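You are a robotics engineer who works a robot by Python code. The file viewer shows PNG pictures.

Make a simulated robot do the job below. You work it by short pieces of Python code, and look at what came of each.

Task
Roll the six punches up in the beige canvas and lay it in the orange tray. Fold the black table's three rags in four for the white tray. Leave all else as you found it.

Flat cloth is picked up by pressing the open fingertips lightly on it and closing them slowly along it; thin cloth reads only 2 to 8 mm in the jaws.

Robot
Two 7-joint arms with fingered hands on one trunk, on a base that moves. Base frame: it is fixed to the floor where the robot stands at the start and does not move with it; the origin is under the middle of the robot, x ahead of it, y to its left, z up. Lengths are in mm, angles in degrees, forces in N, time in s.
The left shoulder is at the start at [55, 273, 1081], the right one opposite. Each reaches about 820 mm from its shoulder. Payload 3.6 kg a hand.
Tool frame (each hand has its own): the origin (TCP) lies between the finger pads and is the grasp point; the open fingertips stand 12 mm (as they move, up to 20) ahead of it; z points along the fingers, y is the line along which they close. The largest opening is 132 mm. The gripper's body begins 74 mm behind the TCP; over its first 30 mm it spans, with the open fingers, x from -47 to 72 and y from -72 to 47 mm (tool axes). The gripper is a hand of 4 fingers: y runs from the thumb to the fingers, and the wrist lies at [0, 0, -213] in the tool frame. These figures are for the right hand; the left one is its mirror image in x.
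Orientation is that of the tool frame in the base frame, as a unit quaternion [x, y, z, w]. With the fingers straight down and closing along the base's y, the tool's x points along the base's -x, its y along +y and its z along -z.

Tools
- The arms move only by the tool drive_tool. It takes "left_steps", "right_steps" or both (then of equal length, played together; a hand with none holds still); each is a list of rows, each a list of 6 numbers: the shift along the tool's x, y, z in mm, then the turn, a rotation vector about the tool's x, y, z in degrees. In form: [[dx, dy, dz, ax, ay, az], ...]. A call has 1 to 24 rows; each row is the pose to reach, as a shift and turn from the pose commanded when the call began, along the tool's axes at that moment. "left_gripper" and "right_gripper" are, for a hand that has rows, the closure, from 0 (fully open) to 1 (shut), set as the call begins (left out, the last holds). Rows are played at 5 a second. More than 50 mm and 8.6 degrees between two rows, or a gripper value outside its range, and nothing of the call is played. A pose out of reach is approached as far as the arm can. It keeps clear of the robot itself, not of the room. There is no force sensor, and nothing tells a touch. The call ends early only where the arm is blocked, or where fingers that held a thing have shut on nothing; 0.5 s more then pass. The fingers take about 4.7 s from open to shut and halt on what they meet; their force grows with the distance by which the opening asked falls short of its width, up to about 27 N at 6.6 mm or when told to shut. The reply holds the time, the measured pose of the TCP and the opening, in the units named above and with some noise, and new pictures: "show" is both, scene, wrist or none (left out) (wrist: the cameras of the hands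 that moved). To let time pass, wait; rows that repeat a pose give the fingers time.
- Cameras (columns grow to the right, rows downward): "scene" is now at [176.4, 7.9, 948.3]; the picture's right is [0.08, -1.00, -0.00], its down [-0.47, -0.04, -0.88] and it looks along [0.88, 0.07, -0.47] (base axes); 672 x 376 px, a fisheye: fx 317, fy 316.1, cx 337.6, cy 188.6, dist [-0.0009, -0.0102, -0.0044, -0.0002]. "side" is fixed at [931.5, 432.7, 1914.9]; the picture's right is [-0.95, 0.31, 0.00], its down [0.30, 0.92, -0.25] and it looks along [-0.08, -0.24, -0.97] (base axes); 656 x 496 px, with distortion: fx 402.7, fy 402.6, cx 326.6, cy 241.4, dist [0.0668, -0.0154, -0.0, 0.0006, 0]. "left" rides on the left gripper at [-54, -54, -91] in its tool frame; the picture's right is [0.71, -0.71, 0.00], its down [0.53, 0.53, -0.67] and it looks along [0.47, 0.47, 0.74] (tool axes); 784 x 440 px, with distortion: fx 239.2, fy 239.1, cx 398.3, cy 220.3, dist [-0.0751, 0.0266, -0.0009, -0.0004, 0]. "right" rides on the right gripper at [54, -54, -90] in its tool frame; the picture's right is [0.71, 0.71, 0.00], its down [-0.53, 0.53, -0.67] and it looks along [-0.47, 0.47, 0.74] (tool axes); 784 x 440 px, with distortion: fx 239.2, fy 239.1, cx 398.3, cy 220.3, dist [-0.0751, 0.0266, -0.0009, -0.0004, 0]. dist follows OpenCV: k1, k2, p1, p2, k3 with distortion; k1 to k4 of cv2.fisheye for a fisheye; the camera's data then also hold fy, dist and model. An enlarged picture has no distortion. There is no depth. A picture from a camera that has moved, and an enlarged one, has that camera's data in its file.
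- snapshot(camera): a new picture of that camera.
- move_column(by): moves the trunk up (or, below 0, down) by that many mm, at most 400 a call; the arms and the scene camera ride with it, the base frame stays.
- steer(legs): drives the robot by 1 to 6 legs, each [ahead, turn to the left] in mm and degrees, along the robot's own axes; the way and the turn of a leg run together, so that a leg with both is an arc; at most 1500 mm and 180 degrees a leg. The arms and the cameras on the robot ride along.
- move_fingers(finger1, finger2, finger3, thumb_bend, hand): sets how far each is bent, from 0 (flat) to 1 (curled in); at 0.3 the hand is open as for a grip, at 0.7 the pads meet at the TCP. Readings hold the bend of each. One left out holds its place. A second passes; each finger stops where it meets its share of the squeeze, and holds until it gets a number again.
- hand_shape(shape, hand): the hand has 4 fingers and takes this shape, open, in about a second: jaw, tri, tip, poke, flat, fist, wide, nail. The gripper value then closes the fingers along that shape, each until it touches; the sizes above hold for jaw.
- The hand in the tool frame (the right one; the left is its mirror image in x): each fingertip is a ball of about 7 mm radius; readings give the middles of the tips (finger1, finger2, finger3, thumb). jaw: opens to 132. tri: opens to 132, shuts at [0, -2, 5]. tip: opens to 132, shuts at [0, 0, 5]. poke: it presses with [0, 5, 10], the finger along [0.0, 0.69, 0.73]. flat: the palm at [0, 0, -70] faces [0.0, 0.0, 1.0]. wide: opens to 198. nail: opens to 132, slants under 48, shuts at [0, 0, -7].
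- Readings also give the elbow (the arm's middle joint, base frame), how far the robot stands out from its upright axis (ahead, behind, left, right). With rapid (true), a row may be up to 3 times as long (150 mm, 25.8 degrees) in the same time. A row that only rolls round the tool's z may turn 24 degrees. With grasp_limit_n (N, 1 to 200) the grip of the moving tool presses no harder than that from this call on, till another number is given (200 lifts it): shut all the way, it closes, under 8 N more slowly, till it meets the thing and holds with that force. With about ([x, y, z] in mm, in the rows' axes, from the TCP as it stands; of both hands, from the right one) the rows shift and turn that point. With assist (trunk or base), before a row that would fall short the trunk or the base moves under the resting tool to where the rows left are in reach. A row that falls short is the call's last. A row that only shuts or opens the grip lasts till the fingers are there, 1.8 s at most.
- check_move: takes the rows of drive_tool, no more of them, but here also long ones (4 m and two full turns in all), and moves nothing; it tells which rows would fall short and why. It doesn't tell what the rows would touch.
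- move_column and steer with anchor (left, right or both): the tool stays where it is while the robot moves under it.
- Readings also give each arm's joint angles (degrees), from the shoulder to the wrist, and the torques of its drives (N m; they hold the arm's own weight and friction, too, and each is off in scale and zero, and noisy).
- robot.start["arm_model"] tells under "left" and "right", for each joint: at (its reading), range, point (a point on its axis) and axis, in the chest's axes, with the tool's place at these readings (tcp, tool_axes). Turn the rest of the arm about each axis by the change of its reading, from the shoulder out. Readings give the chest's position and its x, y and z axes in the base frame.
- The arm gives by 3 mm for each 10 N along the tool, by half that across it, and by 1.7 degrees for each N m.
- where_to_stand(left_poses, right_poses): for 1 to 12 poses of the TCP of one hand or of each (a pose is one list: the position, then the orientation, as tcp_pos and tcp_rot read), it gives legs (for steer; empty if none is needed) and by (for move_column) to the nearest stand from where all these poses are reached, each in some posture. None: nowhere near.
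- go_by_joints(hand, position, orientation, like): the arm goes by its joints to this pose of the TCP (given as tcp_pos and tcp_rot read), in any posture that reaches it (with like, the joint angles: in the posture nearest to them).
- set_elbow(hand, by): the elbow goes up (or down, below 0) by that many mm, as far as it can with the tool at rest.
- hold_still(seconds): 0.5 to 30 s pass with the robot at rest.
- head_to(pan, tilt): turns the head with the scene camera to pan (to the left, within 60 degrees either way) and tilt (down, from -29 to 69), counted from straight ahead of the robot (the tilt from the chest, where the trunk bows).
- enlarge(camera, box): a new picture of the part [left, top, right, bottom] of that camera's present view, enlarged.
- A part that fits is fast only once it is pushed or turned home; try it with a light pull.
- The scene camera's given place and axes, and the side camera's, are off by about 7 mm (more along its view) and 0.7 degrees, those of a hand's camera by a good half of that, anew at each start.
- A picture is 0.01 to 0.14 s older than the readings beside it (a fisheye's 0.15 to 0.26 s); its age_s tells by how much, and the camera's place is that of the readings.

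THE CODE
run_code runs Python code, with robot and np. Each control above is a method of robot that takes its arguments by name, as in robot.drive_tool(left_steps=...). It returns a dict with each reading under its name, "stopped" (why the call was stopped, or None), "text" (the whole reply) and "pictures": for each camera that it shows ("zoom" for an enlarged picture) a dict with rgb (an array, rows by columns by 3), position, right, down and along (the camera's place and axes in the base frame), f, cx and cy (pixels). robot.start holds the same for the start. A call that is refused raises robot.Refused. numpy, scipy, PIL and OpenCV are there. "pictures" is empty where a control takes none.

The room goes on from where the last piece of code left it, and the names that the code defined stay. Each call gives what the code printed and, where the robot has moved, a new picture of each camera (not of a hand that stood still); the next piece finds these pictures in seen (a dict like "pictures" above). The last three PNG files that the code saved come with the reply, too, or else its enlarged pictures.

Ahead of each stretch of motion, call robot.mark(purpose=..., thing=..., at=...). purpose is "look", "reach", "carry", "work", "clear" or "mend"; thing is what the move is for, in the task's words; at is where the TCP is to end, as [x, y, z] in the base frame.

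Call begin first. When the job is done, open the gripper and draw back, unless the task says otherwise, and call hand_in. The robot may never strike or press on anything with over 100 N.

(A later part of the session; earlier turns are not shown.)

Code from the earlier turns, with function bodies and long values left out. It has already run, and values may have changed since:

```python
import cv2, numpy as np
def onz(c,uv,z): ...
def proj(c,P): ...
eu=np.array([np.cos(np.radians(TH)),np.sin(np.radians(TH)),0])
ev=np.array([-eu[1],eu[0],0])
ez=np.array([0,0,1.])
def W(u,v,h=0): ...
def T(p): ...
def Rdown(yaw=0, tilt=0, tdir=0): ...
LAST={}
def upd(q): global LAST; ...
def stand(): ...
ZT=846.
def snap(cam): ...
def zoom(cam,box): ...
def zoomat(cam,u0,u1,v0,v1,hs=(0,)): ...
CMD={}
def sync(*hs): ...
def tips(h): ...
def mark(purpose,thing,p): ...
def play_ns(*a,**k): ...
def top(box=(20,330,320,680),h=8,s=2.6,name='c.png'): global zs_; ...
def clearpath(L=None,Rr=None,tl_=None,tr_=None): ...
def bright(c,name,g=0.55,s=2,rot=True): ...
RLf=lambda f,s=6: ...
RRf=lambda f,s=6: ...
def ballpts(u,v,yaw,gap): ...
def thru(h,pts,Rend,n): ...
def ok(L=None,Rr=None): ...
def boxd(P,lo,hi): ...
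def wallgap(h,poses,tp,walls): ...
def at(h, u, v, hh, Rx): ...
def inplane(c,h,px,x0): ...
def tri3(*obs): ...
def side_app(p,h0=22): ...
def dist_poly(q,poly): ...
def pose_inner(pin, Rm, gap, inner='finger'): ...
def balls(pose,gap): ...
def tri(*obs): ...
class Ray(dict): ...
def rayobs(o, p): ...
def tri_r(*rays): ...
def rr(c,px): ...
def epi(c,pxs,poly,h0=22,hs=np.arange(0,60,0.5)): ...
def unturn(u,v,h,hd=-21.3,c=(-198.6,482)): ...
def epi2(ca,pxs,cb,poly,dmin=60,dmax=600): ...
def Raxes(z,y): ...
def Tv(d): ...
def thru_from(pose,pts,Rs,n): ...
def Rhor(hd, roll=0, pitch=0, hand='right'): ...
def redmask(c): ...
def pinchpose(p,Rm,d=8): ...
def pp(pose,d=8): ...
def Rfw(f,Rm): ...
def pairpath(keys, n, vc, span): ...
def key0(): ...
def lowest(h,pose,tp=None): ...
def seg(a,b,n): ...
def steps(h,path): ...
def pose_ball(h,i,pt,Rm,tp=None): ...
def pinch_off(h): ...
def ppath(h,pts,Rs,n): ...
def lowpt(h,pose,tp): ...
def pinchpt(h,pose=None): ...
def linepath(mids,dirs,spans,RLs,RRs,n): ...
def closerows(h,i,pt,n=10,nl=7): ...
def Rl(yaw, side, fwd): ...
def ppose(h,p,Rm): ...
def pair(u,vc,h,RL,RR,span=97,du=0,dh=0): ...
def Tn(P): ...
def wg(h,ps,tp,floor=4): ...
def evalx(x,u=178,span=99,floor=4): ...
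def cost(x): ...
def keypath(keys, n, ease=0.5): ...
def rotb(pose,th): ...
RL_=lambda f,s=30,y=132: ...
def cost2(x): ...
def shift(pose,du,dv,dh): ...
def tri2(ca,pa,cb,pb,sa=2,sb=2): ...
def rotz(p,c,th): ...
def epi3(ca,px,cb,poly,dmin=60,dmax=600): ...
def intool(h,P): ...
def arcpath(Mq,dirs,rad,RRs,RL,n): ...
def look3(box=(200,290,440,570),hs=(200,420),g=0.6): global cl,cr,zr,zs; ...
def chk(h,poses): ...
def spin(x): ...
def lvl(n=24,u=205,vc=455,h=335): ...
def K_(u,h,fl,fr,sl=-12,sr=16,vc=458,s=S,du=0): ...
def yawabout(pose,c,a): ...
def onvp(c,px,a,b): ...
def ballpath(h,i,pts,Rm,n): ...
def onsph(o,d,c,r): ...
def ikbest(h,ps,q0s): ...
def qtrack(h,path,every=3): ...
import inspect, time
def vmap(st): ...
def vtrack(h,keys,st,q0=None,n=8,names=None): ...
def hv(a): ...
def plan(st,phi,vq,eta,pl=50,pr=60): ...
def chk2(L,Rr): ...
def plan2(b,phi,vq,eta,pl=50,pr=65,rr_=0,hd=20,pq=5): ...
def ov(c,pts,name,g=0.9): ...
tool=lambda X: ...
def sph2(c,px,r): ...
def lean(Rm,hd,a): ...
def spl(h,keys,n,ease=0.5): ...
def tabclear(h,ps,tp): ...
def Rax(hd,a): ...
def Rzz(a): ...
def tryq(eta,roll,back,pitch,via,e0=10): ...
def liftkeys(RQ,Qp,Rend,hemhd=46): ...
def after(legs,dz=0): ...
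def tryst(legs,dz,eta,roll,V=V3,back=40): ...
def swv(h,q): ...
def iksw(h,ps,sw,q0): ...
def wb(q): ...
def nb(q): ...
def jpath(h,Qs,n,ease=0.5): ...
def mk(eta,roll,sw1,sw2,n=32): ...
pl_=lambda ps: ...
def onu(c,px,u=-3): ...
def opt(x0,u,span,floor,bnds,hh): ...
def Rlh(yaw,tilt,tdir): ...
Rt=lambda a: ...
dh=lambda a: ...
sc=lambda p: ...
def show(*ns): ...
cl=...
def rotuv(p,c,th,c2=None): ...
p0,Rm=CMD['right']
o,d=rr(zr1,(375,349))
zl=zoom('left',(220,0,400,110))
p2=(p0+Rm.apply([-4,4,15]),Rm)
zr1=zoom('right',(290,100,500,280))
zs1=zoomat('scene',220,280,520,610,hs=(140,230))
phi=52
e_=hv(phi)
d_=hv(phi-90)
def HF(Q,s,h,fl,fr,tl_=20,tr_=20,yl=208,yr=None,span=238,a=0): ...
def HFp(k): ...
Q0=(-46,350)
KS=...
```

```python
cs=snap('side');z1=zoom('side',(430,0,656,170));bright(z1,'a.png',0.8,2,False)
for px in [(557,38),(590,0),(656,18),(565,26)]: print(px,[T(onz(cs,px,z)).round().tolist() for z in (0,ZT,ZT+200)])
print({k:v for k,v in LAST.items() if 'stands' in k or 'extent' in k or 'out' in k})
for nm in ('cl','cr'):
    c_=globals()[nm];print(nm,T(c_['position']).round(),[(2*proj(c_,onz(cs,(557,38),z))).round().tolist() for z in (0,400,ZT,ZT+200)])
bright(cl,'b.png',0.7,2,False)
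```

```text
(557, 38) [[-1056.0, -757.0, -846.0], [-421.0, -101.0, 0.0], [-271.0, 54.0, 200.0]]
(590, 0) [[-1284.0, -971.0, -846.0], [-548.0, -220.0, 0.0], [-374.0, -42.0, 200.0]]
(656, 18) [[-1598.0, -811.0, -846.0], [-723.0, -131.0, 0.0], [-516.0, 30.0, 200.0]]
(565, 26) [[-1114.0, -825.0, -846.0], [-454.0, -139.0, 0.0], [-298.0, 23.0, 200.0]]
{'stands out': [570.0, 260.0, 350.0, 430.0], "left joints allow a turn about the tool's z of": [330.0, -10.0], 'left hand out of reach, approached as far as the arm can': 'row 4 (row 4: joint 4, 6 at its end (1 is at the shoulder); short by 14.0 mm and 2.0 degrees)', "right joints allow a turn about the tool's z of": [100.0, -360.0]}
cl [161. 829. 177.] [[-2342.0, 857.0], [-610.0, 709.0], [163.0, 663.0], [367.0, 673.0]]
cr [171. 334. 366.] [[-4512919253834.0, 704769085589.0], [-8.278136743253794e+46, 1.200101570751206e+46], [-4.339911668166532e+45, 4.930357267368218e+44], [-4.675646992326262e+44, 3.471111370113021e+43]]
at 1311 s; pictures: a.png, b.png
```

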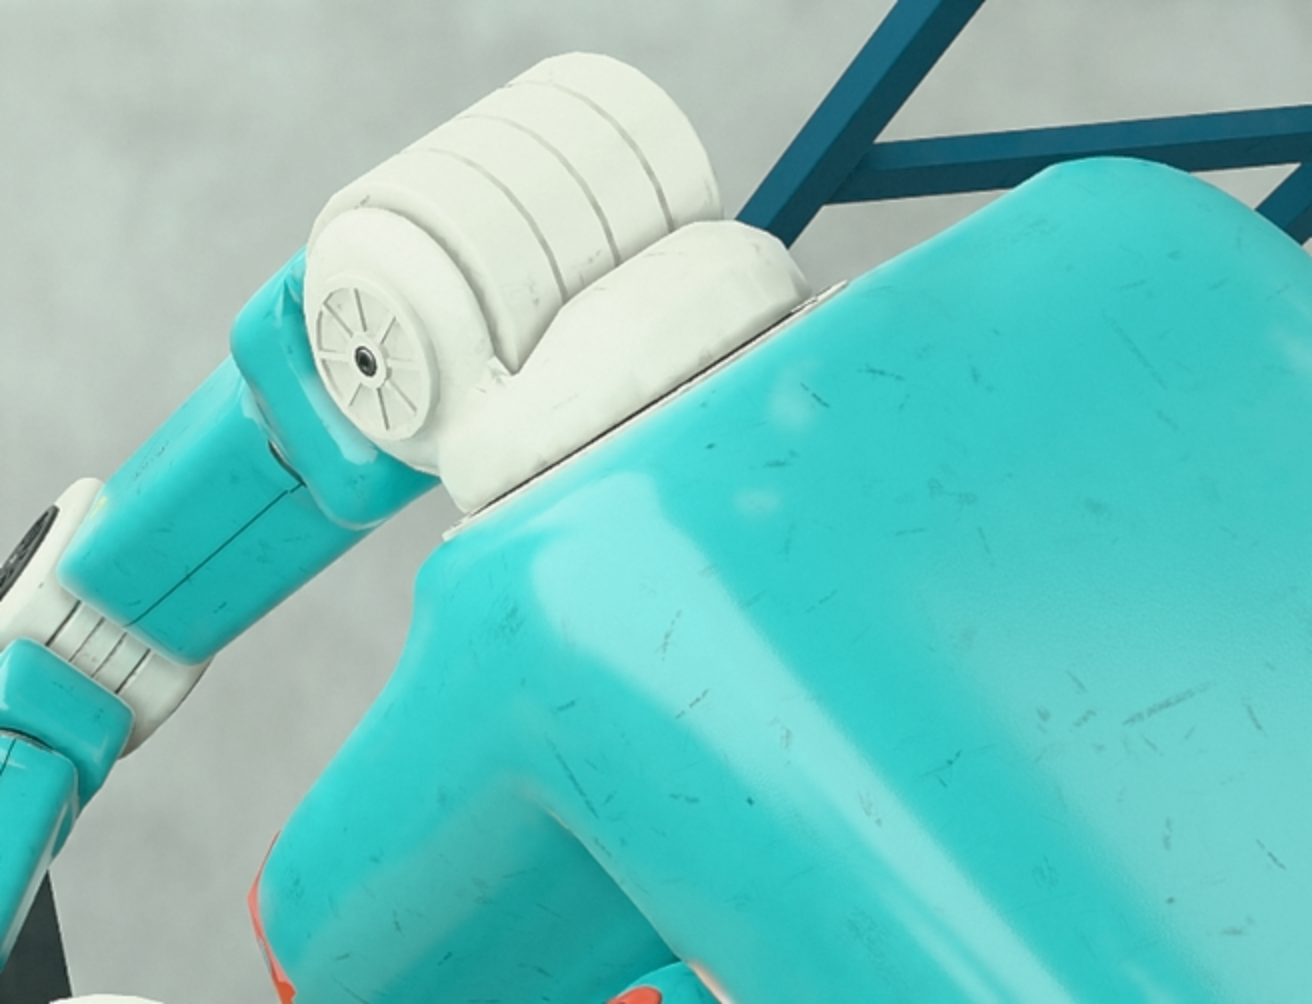

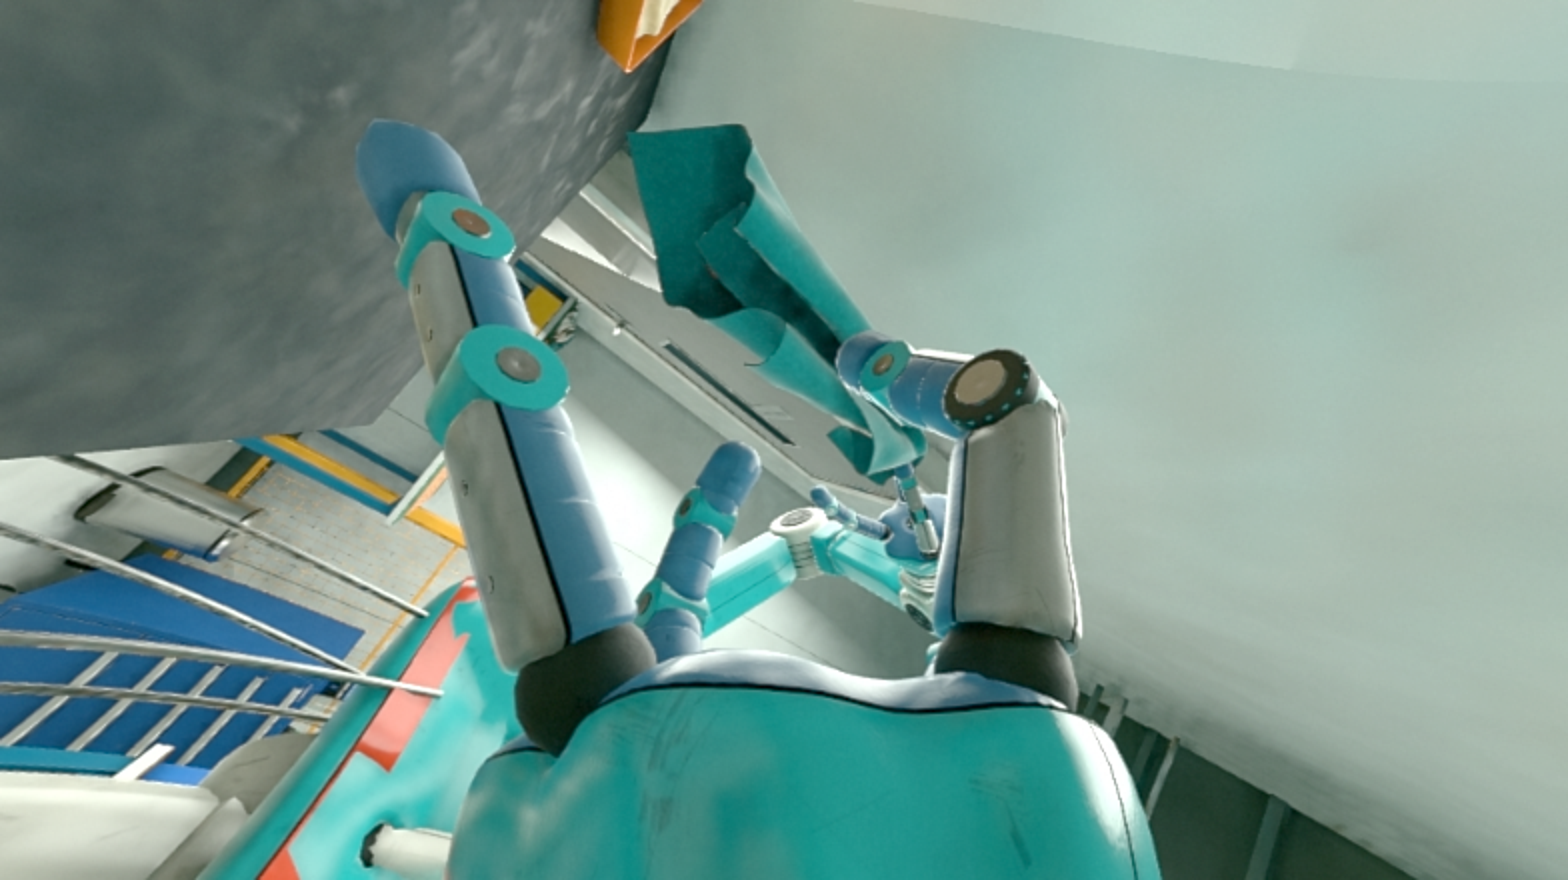

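```python
st=after([[-205,-38]]);f,g,gi=vmap(st)
mark('carry','teal rag: to the folding place',gi(CMD['right'])[0])
upd(robot.steer(legs=[[-205,-38]]));sync('left','right');print(stand(),pinchpt('left'),pinchpt('right'))
cp=np.array(LAST['chest position']);ca=LAST['chest axes']
k=HF(Q0,12,318,0,5,28,span=234)
mids=[(66,335,312),(58,400,322),k[0]]
dirs=[hv(35)*0.5+[0,0,0.87],hv(46)*0.88+[0,0,0.47],e_]
RLs=[Rdown(180,12,-40),Rdown(196,18,245),k[1]];RRs=[Rhor(34,180,24),Rhor(44,180,48),k[2]]
L,Rr=linepath(mids,dirs,[230,231,234],RLs,RRs,24)
print(steps('left',L),steps('right',Rr),clearpath(L,Rr));print(chk2(L,Rr));qtrack('left',L,6);qtrack('right',Rr,6)
```

```text
(np.float64(-390.5761225207818), np.float64(446.55856560660806), -9.6) [ 76.6 253.8 407.5] [ 37.5 264.4 176.6]
(np.float64(16.9), np.float64(3.8)) (np.float64(10.7), np.float64(4.0)) [112, 112, 111, 111, 111, 111, 110, 109, 108, 107, 107, 106, 105, 104, 102, 101, 99, 96, 94, 91, 89, 87, 85, 84]
every row is in reach
left 5 [ 95. 317. 420.] [124.  23. -92.  65. -63.  79. 160.] 0.2 elbow [-56. 615. 609.] wrist [ 47. 345. 625.]
left 11 [120. 404. 413.] [118.  37. -91.  72. -57.  81. 161.] 0.3 elbow [-34. 693. 599.] wrist [105. 441. 622.]
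left 17 [128. 492. 373.] [108.  50. -91.  76. -48.  81. 162.] 0.2 elbow [-23. 776. 562.] wrist [163. 554. 574.]
left 23 [117. 544. 324.] [100.  58. -92.  81. -42.  79. 164.] 0.1 elbow [-27. 825. 530.] wrist [179. 622. 512.]
right 5 [ 23. 281. 195.] [  1.  17. -24. 130.  23. -44.  85.] 0.0 elbow [-399.   80.  111.] wrist [-160.  182.  240.]
right 11 [  4. 304. 231.] [ 19.  18. -23. 136.  31. -81.  95.] 0.0 elbow [-299.   64.  137.] wrist [-142.  195.  342.]
right 17 [-20. 327. 284.] [  44.   15.  -23.  132.   48. -113.  107.] 0.3 elbow [-177.   83.  214.] wrist [-114.  236.  452.]
right 23 [-29. 352. 327.] [  71.   24.  -37.  119.   73. -113.  121.] 0.2 elbow [-104.   73.  355.] wrist [-87. 305. 526.]
at 1314 s; pictures: scene, right, left, side
```

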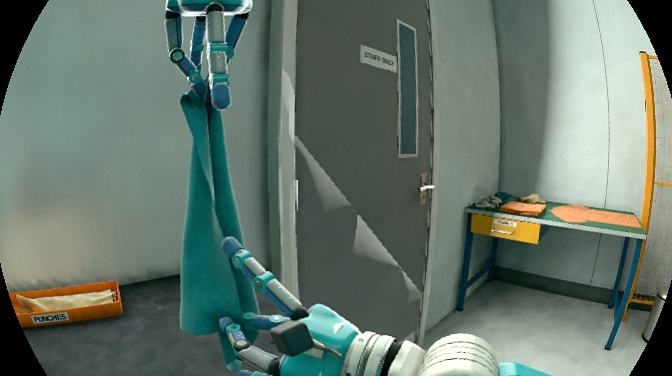

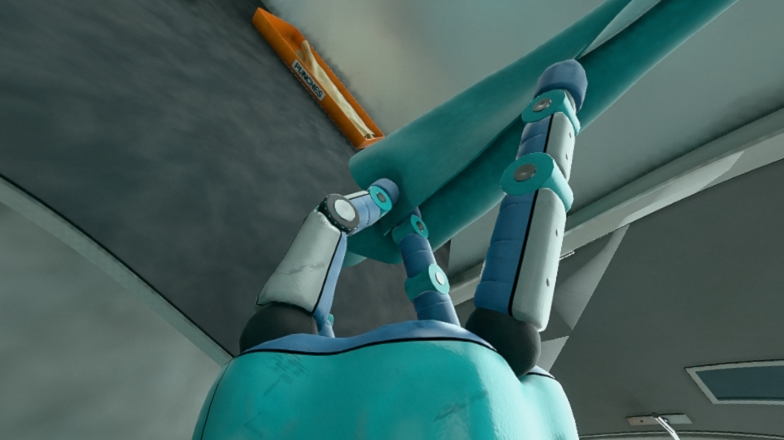

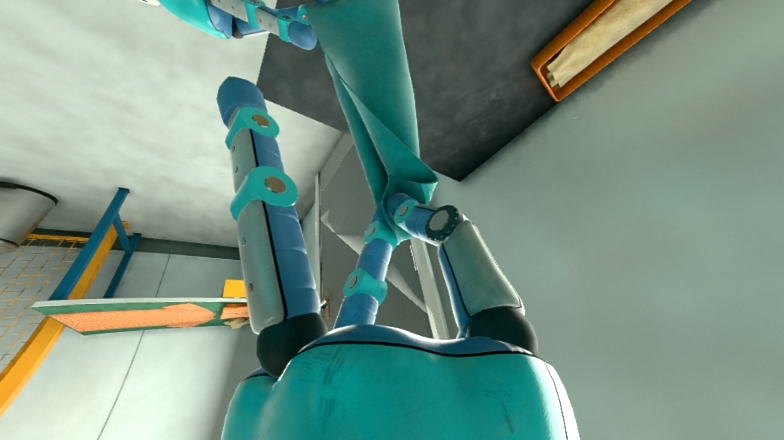

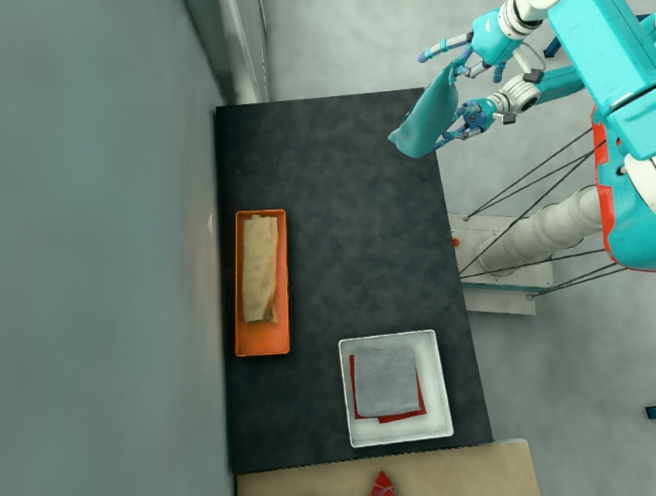

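```python
mark('carry','teal rag: spread it by two corners',Rr[-1][0]);play_ns(L,Rr);time.sleep(2.0)
upd(robot.head_to(pan=10,tilt=26));sync('left','right');print(pinchpt('left'),pinchpt('right'),T(LAST['right_elbow']),T(LAST['left_elbow']))
zs=snap('scene');bright(zs,'a.png',0.7,2,False)
zl=zoom('left',(230,20,560,290));bright(zl,'b.png',0.7,2,False)
zd=zoomat('side',-90,200,290,620,hs=(50,330));bright(zd,'c.png',0.8,2,False)
```

```text
left tcp [116.4 543.6 324.2] err [-0.8 -0.1  0.4] rot err 0.2 gap 0.0 tip h [358.6 316.6 288.1 320.2] q [100.  58. -92.  81. -42.  80. 164.]
right tcp [-29.9 351.9 327.2] err [-1.  -0.2  0.6] rot err 0.3 gap 0.0 tip h [356.5 318.3 297.8 320.5] q [  71.   22.  -35.  119.   72. -115.  121.]
[115.6 538.7 318.7] [-26.9 354.  319.3] [-103.7   79.3  349. ] [-28.2 827.  531. ]
at 1322 s; pictures: scene, right, left, side, a.png, b.png, c.png
```

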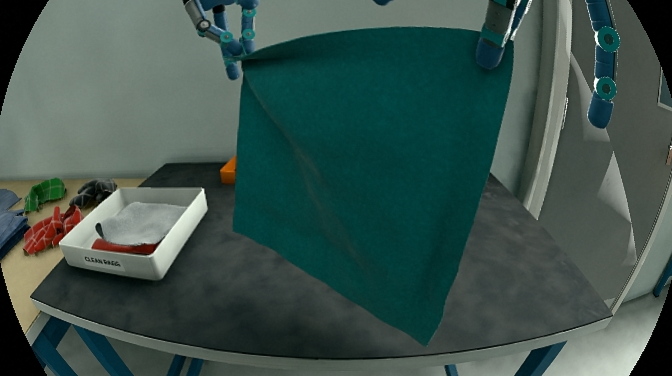

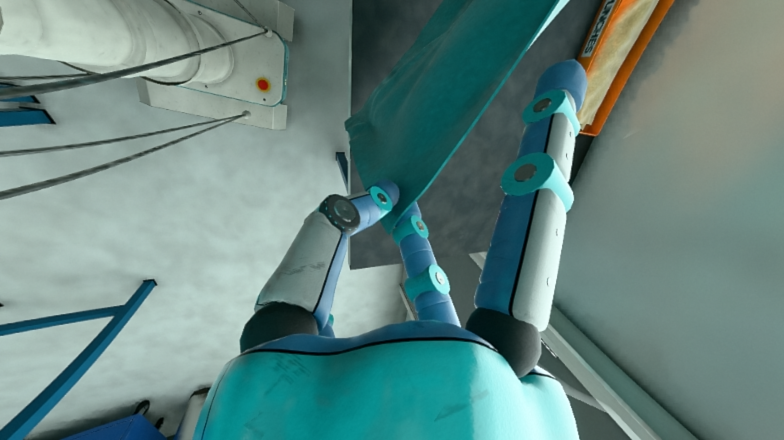

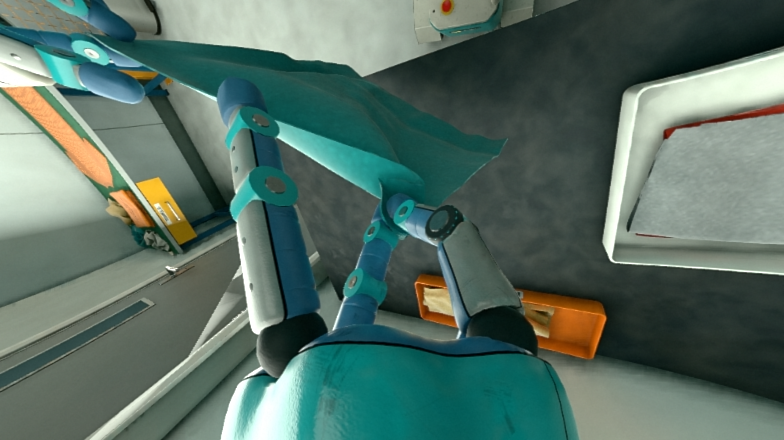

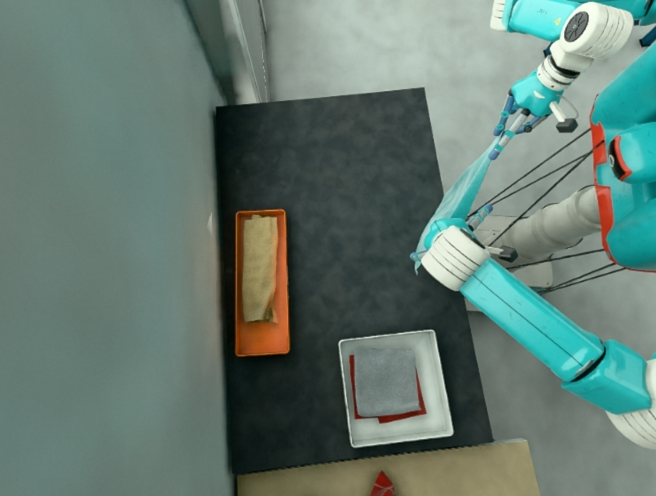

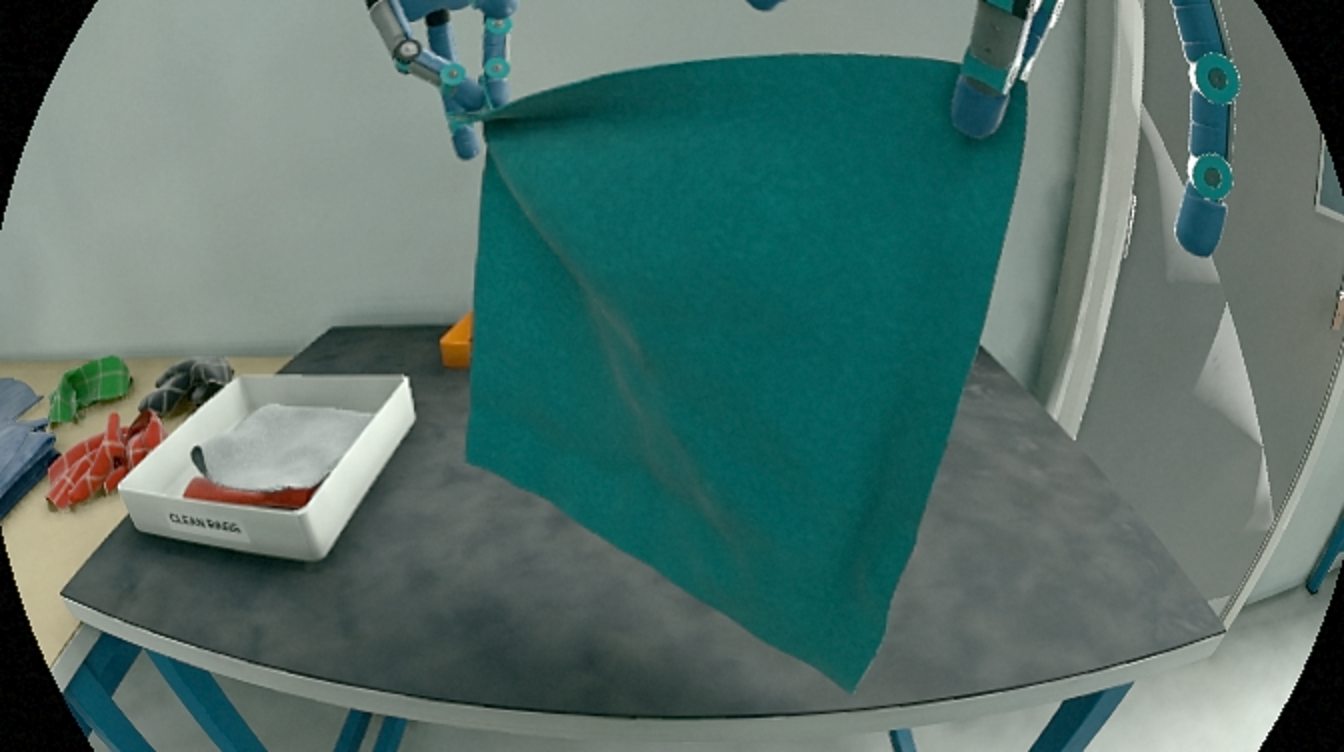

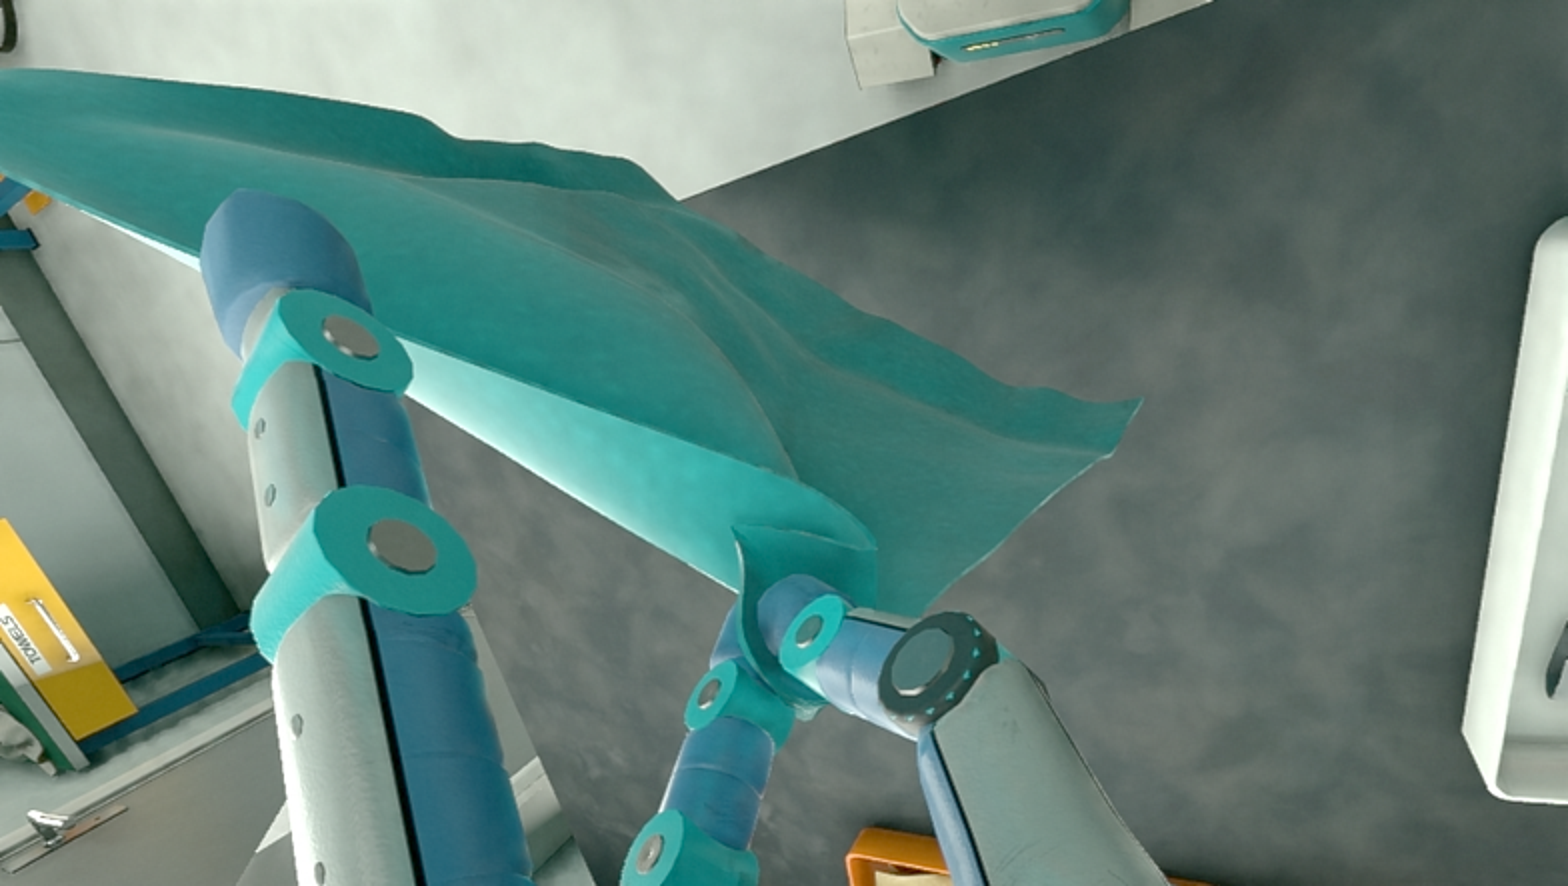

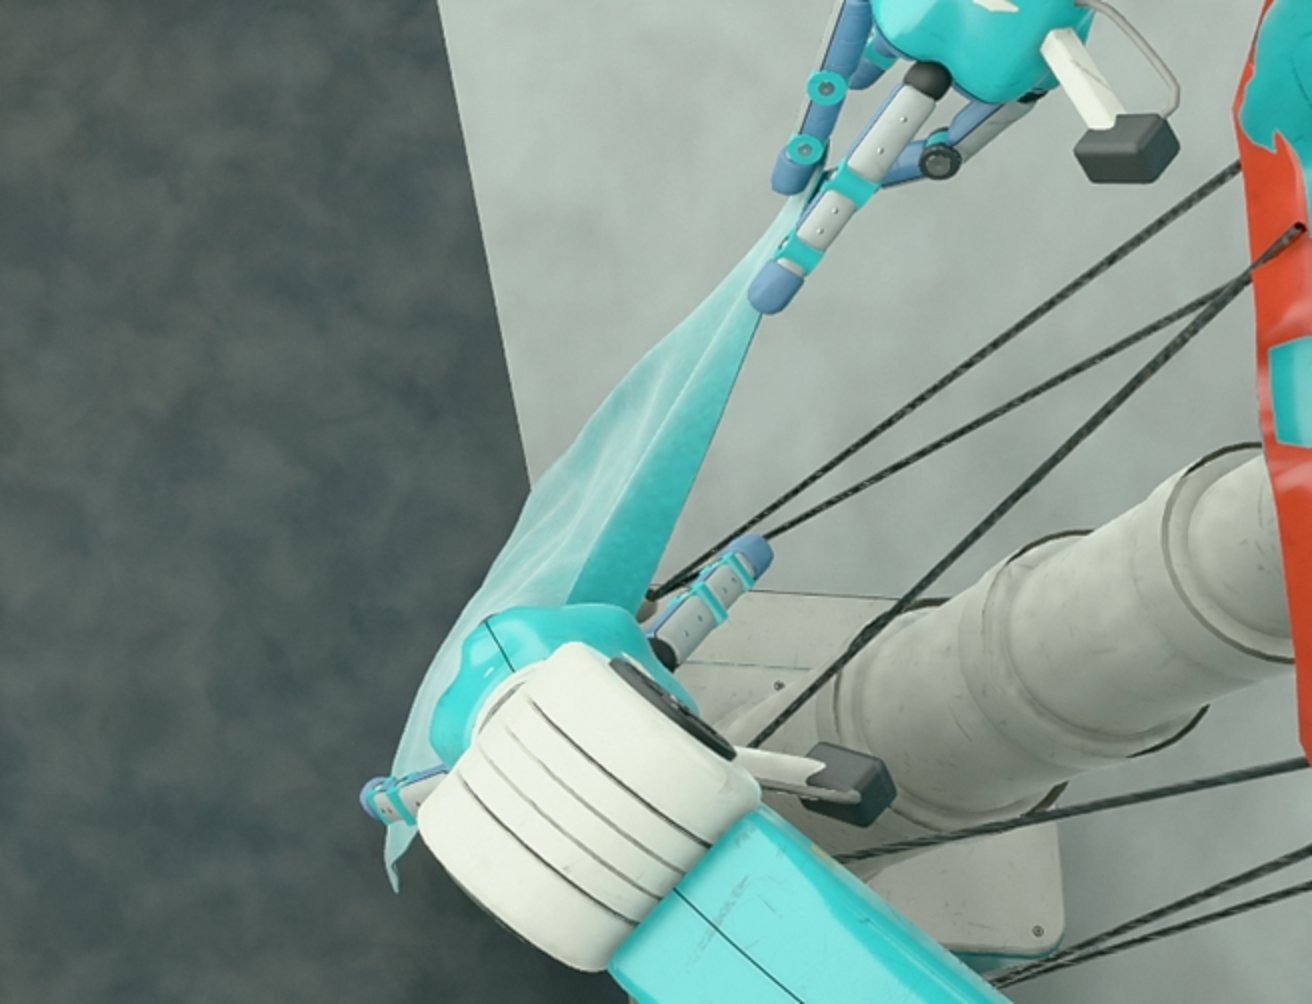

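```python
cr=snap('right');zr=zoom('right',(300,60,460,200));bright(zr,'a.png',0.6,2,False)
print('D',tri2(zs,(466,461),zl,(1143,398)),tri2(zd,(397,891),zl,(1143,398)),tri2(zs,(466,461),zd,(397,891)))
print('A',tri2(zs,(853,692),cr,(690,246)),tri2(zs,(853,692),zl,(632,160)))
print([onu(zs,p,-3) for p in [(400,700),(700,716),(1000,683)]])
for px in [(1027,80),(1020,180),(985,330),(940,470),(853,692)]:
    o,d=rr(zs,(px[0]/2,px[1]/2));n_=eu*d_[0]+ev*d_[1];t=((W(*pinchpt('right'))-o)@n_)/(d@n_);print(px,T(o+t*d).round())
```

```text
D (array([126.6, 579.2,  89.3]), [2.3, 2.3]) (array([128. , 579.8,  85.2]), [3.1, 3.1]) (array([128.2, 582.8,  87. ]), [0.4, 0.4])
A (array([-25.7, 353.3,  50.7]), [1.4, 1.4]) (array([-20.6, 347.1,  46.2]), [3.4, 3.4])
[array([ -3. , 611.1,  -9.5]), array([ -3. , 426.8,  -0.4]), array([ -3. , 242.4,   7.1])]
(1027, 80) [-38. 339. 328.]
(1020, 180) [-39. 339. 297.]
(985, 330) [-36. 342. 248.]
(940, 470) [-33. 346. 192.]
(853, 692) [-28. 353.  53.]
at 1322 s; pictures: a.png
```

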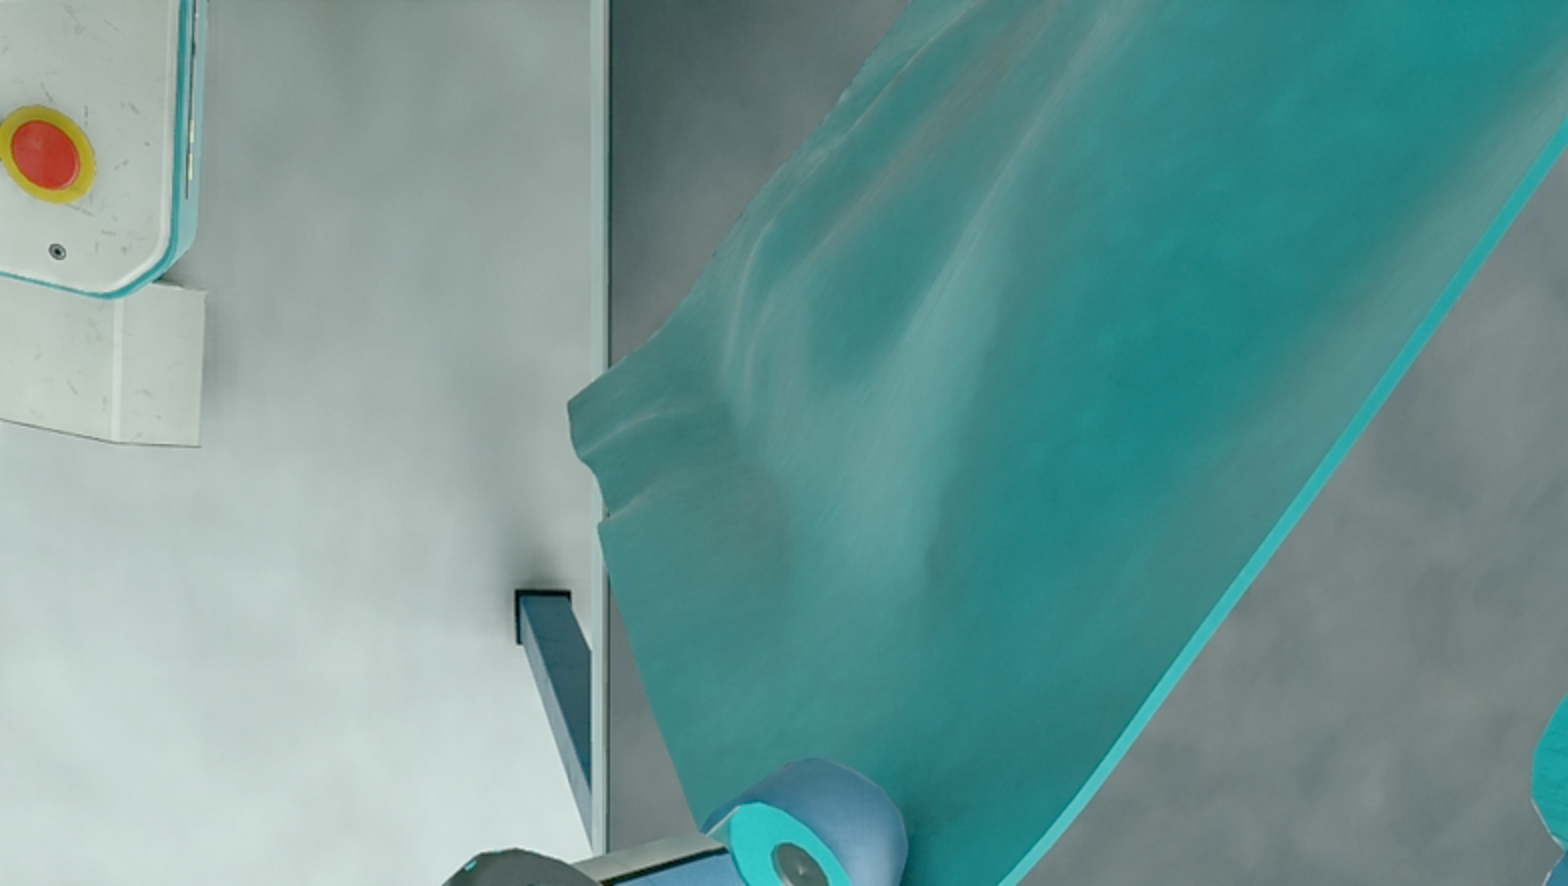

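```python
At=np.array([-46,345,0.])
def HK(s,h,fl,fr,tl_,tr_,psi,a=24,off=23,yl=208,span=232,yr=None):
    # psi: direction of the sheet below the pinches, 0 = straight down, 90 = toward the fold
    r=At+e_*a+d_*s+[0,0,h];dn=d_*np.sin(np.radians(psi))-np.array([0,0,np.cos(np.radians(psi))]);l=r+e_*span+dn*off
    return (l+r)/2,l-r,np.linalg.norm(l-r),lean(Rdown(yl,tl_,phi+180),phi-90,fl),lean(Rdown(phi-180 if yr is None else yr,tr_,phi),phi-90,fr)
def HP(ks,n): return linepath(*[[k[i] for k in ks] for i in range(5)],n)
k1=[HK(5,288,0,5,28,22,0),HK(11,263,-2,3,28,22,0),HK(42,234,-2,4,26,22,-8),HK(96,188,2,8,24,22,-12),HK(148,134,10,16,22,22,-5)]
L,Rr=HP(k1,20);s=chk2(L,Rr);print(s,steps('left',L),steps('right',Rr),[pinchpt('right',x).round().tolist() for x in Rr[::3]])
if s.startswith('every'):
    mark('work','teal rag: fold in half',Rr[-1][0]);play_ns(L,Rr);time.sleep(0.8);print(pinchpt('left'),pinchpt('right'))
    top((-80,290,200,640),2,2.6,'a.png')
    zs=zoomat('scene',-70,200,250,600,(-30,140));bright(zs,'b.png',0.7,2,False)
    cr=snap('right');bright(cr,'c.png',0.7,2,False)
```

```text
every row is in reach (np.float64(15.7), np.float64(1.6)) (np.float64(16.2), np.float64(1.5)) [[-27.0, 356.0, 314.0], [-27.0, 361.0, 290.0], [-19.0, 354.0, 257.0], [9.0, 332.0, 227.0], [38.0, 310.0, 196.0], [62.0, 291.0, 165.0], [81.0, 276.0, 140.0]]
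left tcp [225.7 462.7 116.1] err [-0.1  0.8 -0.6] rot err 0.3 gap 0.0 tip h [136.8 108.4  92.2 111.9] q [ 82.  26. -94.  40. -51.  65. 144.]
right tcp [ 82.2 272.1 140.7] err [ 1.1  0.7 -0.6] rot err 0.4 gap 0.0 tip h [172.  133.6 109.7 133.3] q [ 56.  36. -56. 107.  48. -81.  98.]
[226.6 456.8 110.8] [ 85.4 272.8 134. ]
at 1328 s; pictures: scene, right, left, side, a.png, b.png, c.png
```

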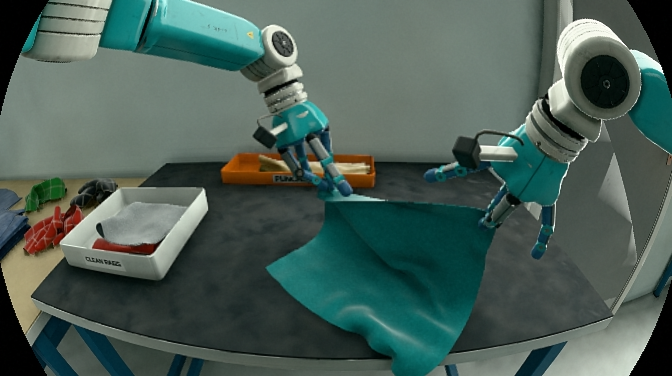

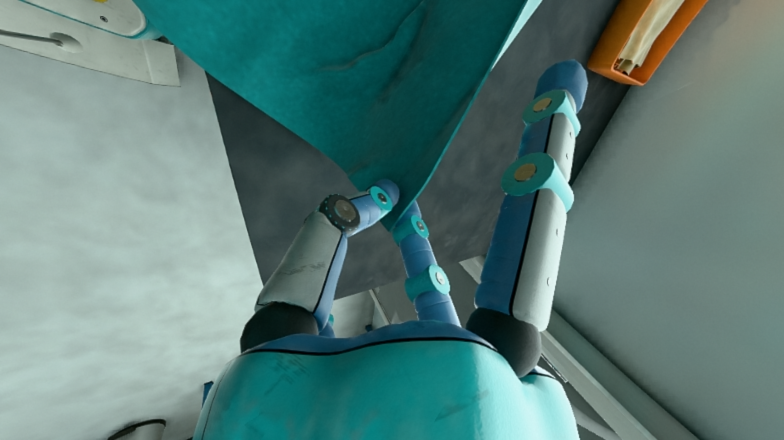

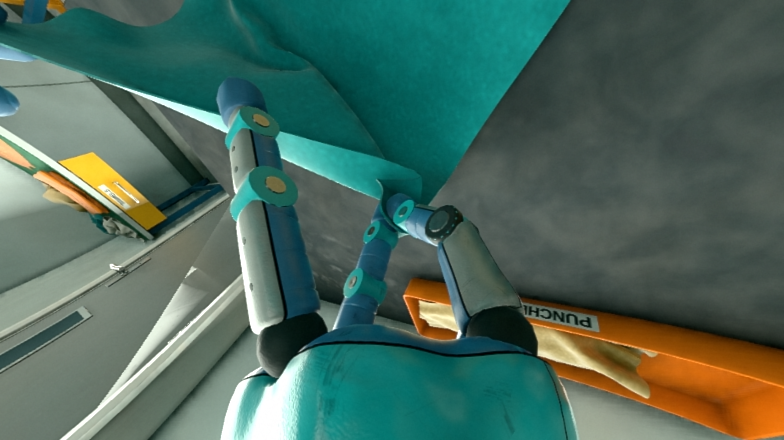

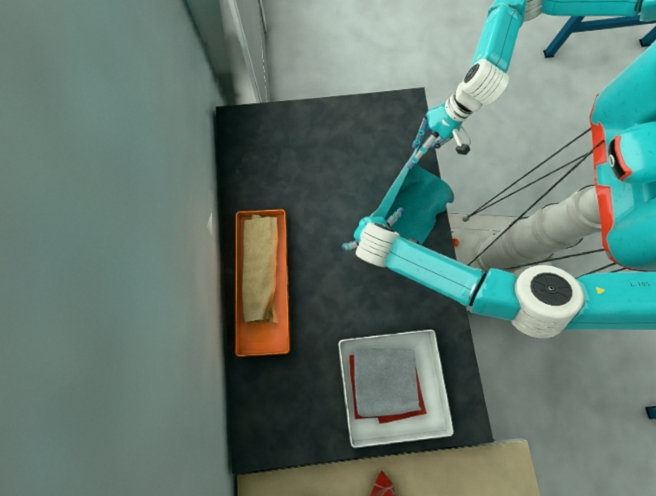

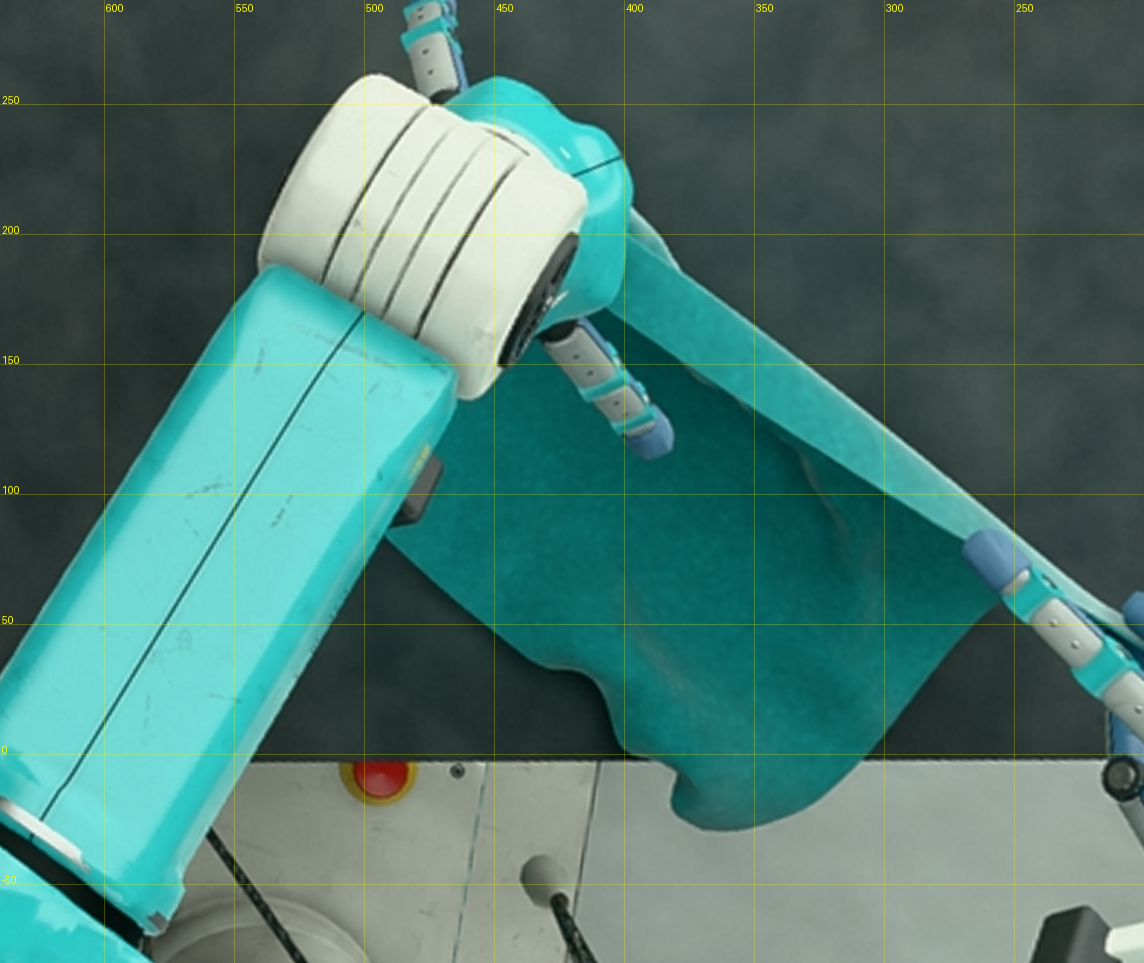

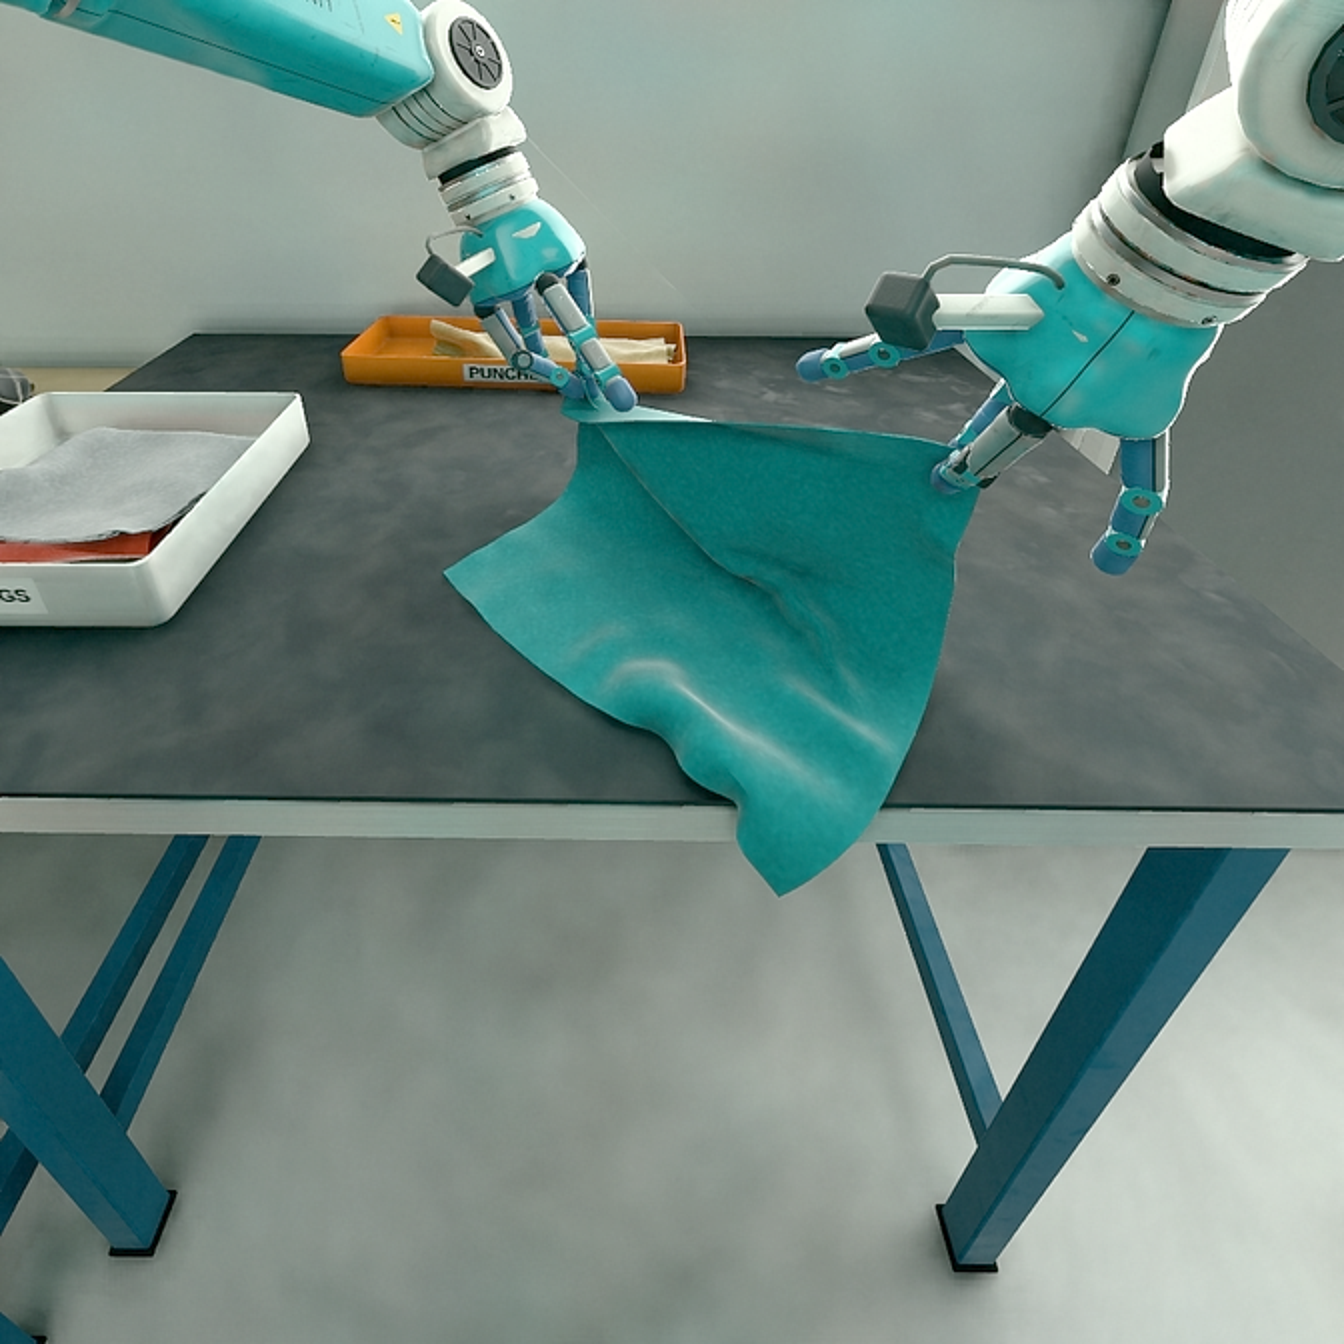

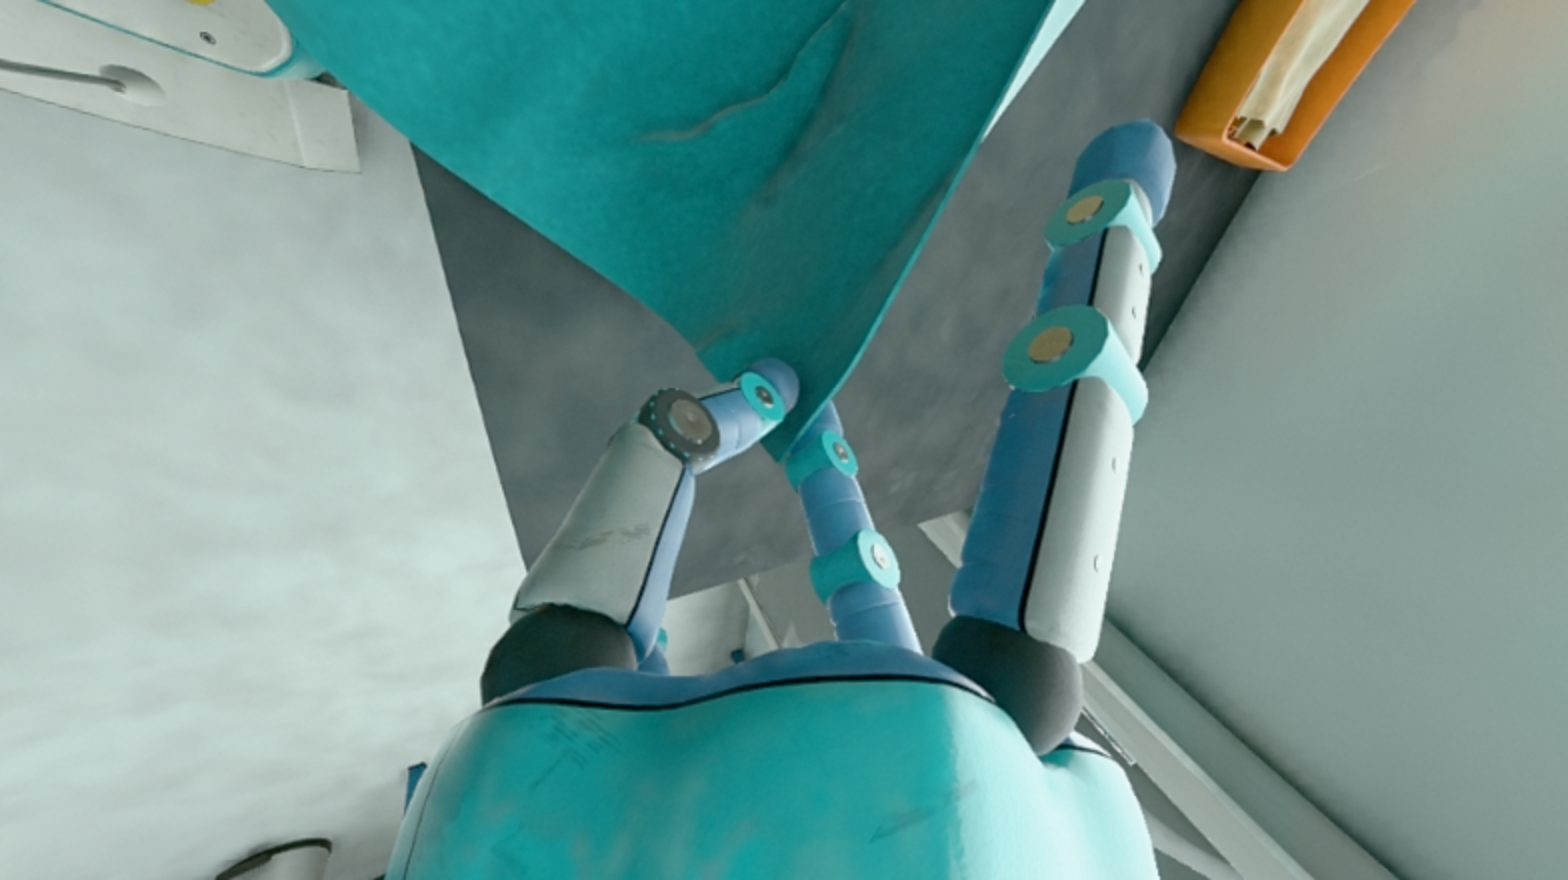

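```python
zd=zoomat('side',-70,90,280,460,(0,));bright(zd,'a.png',0.6,2,False)
zs2=zoomat('scene',-60,80,290,470,(-45,25));bright(zs2,'b.png',0.7,2,False)
print('D',T(onz(zs,(222,287),ZT+2)));print([onu(zs,p,-3) for p in [(300,799),(735,803),(885,805),(1200,807)]])
o,d=rr(zs,(389,448))
for t in range(330,460,12):
    P=o+t*d;print(T(P).round(),(2*proj(zd,P)).round())
```

```text
D [152.6 551.8   2. ]
[array([ -3. , 586.7,  -2. ]), array([ -3. , 378.7,  -1.2]), array([ -3. , 307.6,  -1.4]), array([ -3. , 159.8,  -0.2])]
[-59. 374.  30.] [1043.  420.]
[-54. 372.  19.] [995. 430.]
[-48. 369.   9.] [947. 440.]
[-43. 367.  -2.] [901. 450.]
[-37. 365. -12.] [855. 460.]
[-32. 362. -22.] [811. 470.]
[-26. 360. -33.] [767. 479.]
[-21. 358. -43.] [723. 488.]
[-15. 355. -54.] [681. 497.]
[-10. 353. -64.] [639. 506.]
[ -4. 350. -74.] [598. 515.]
at 1328 s; pictures: a.png, b.png
```

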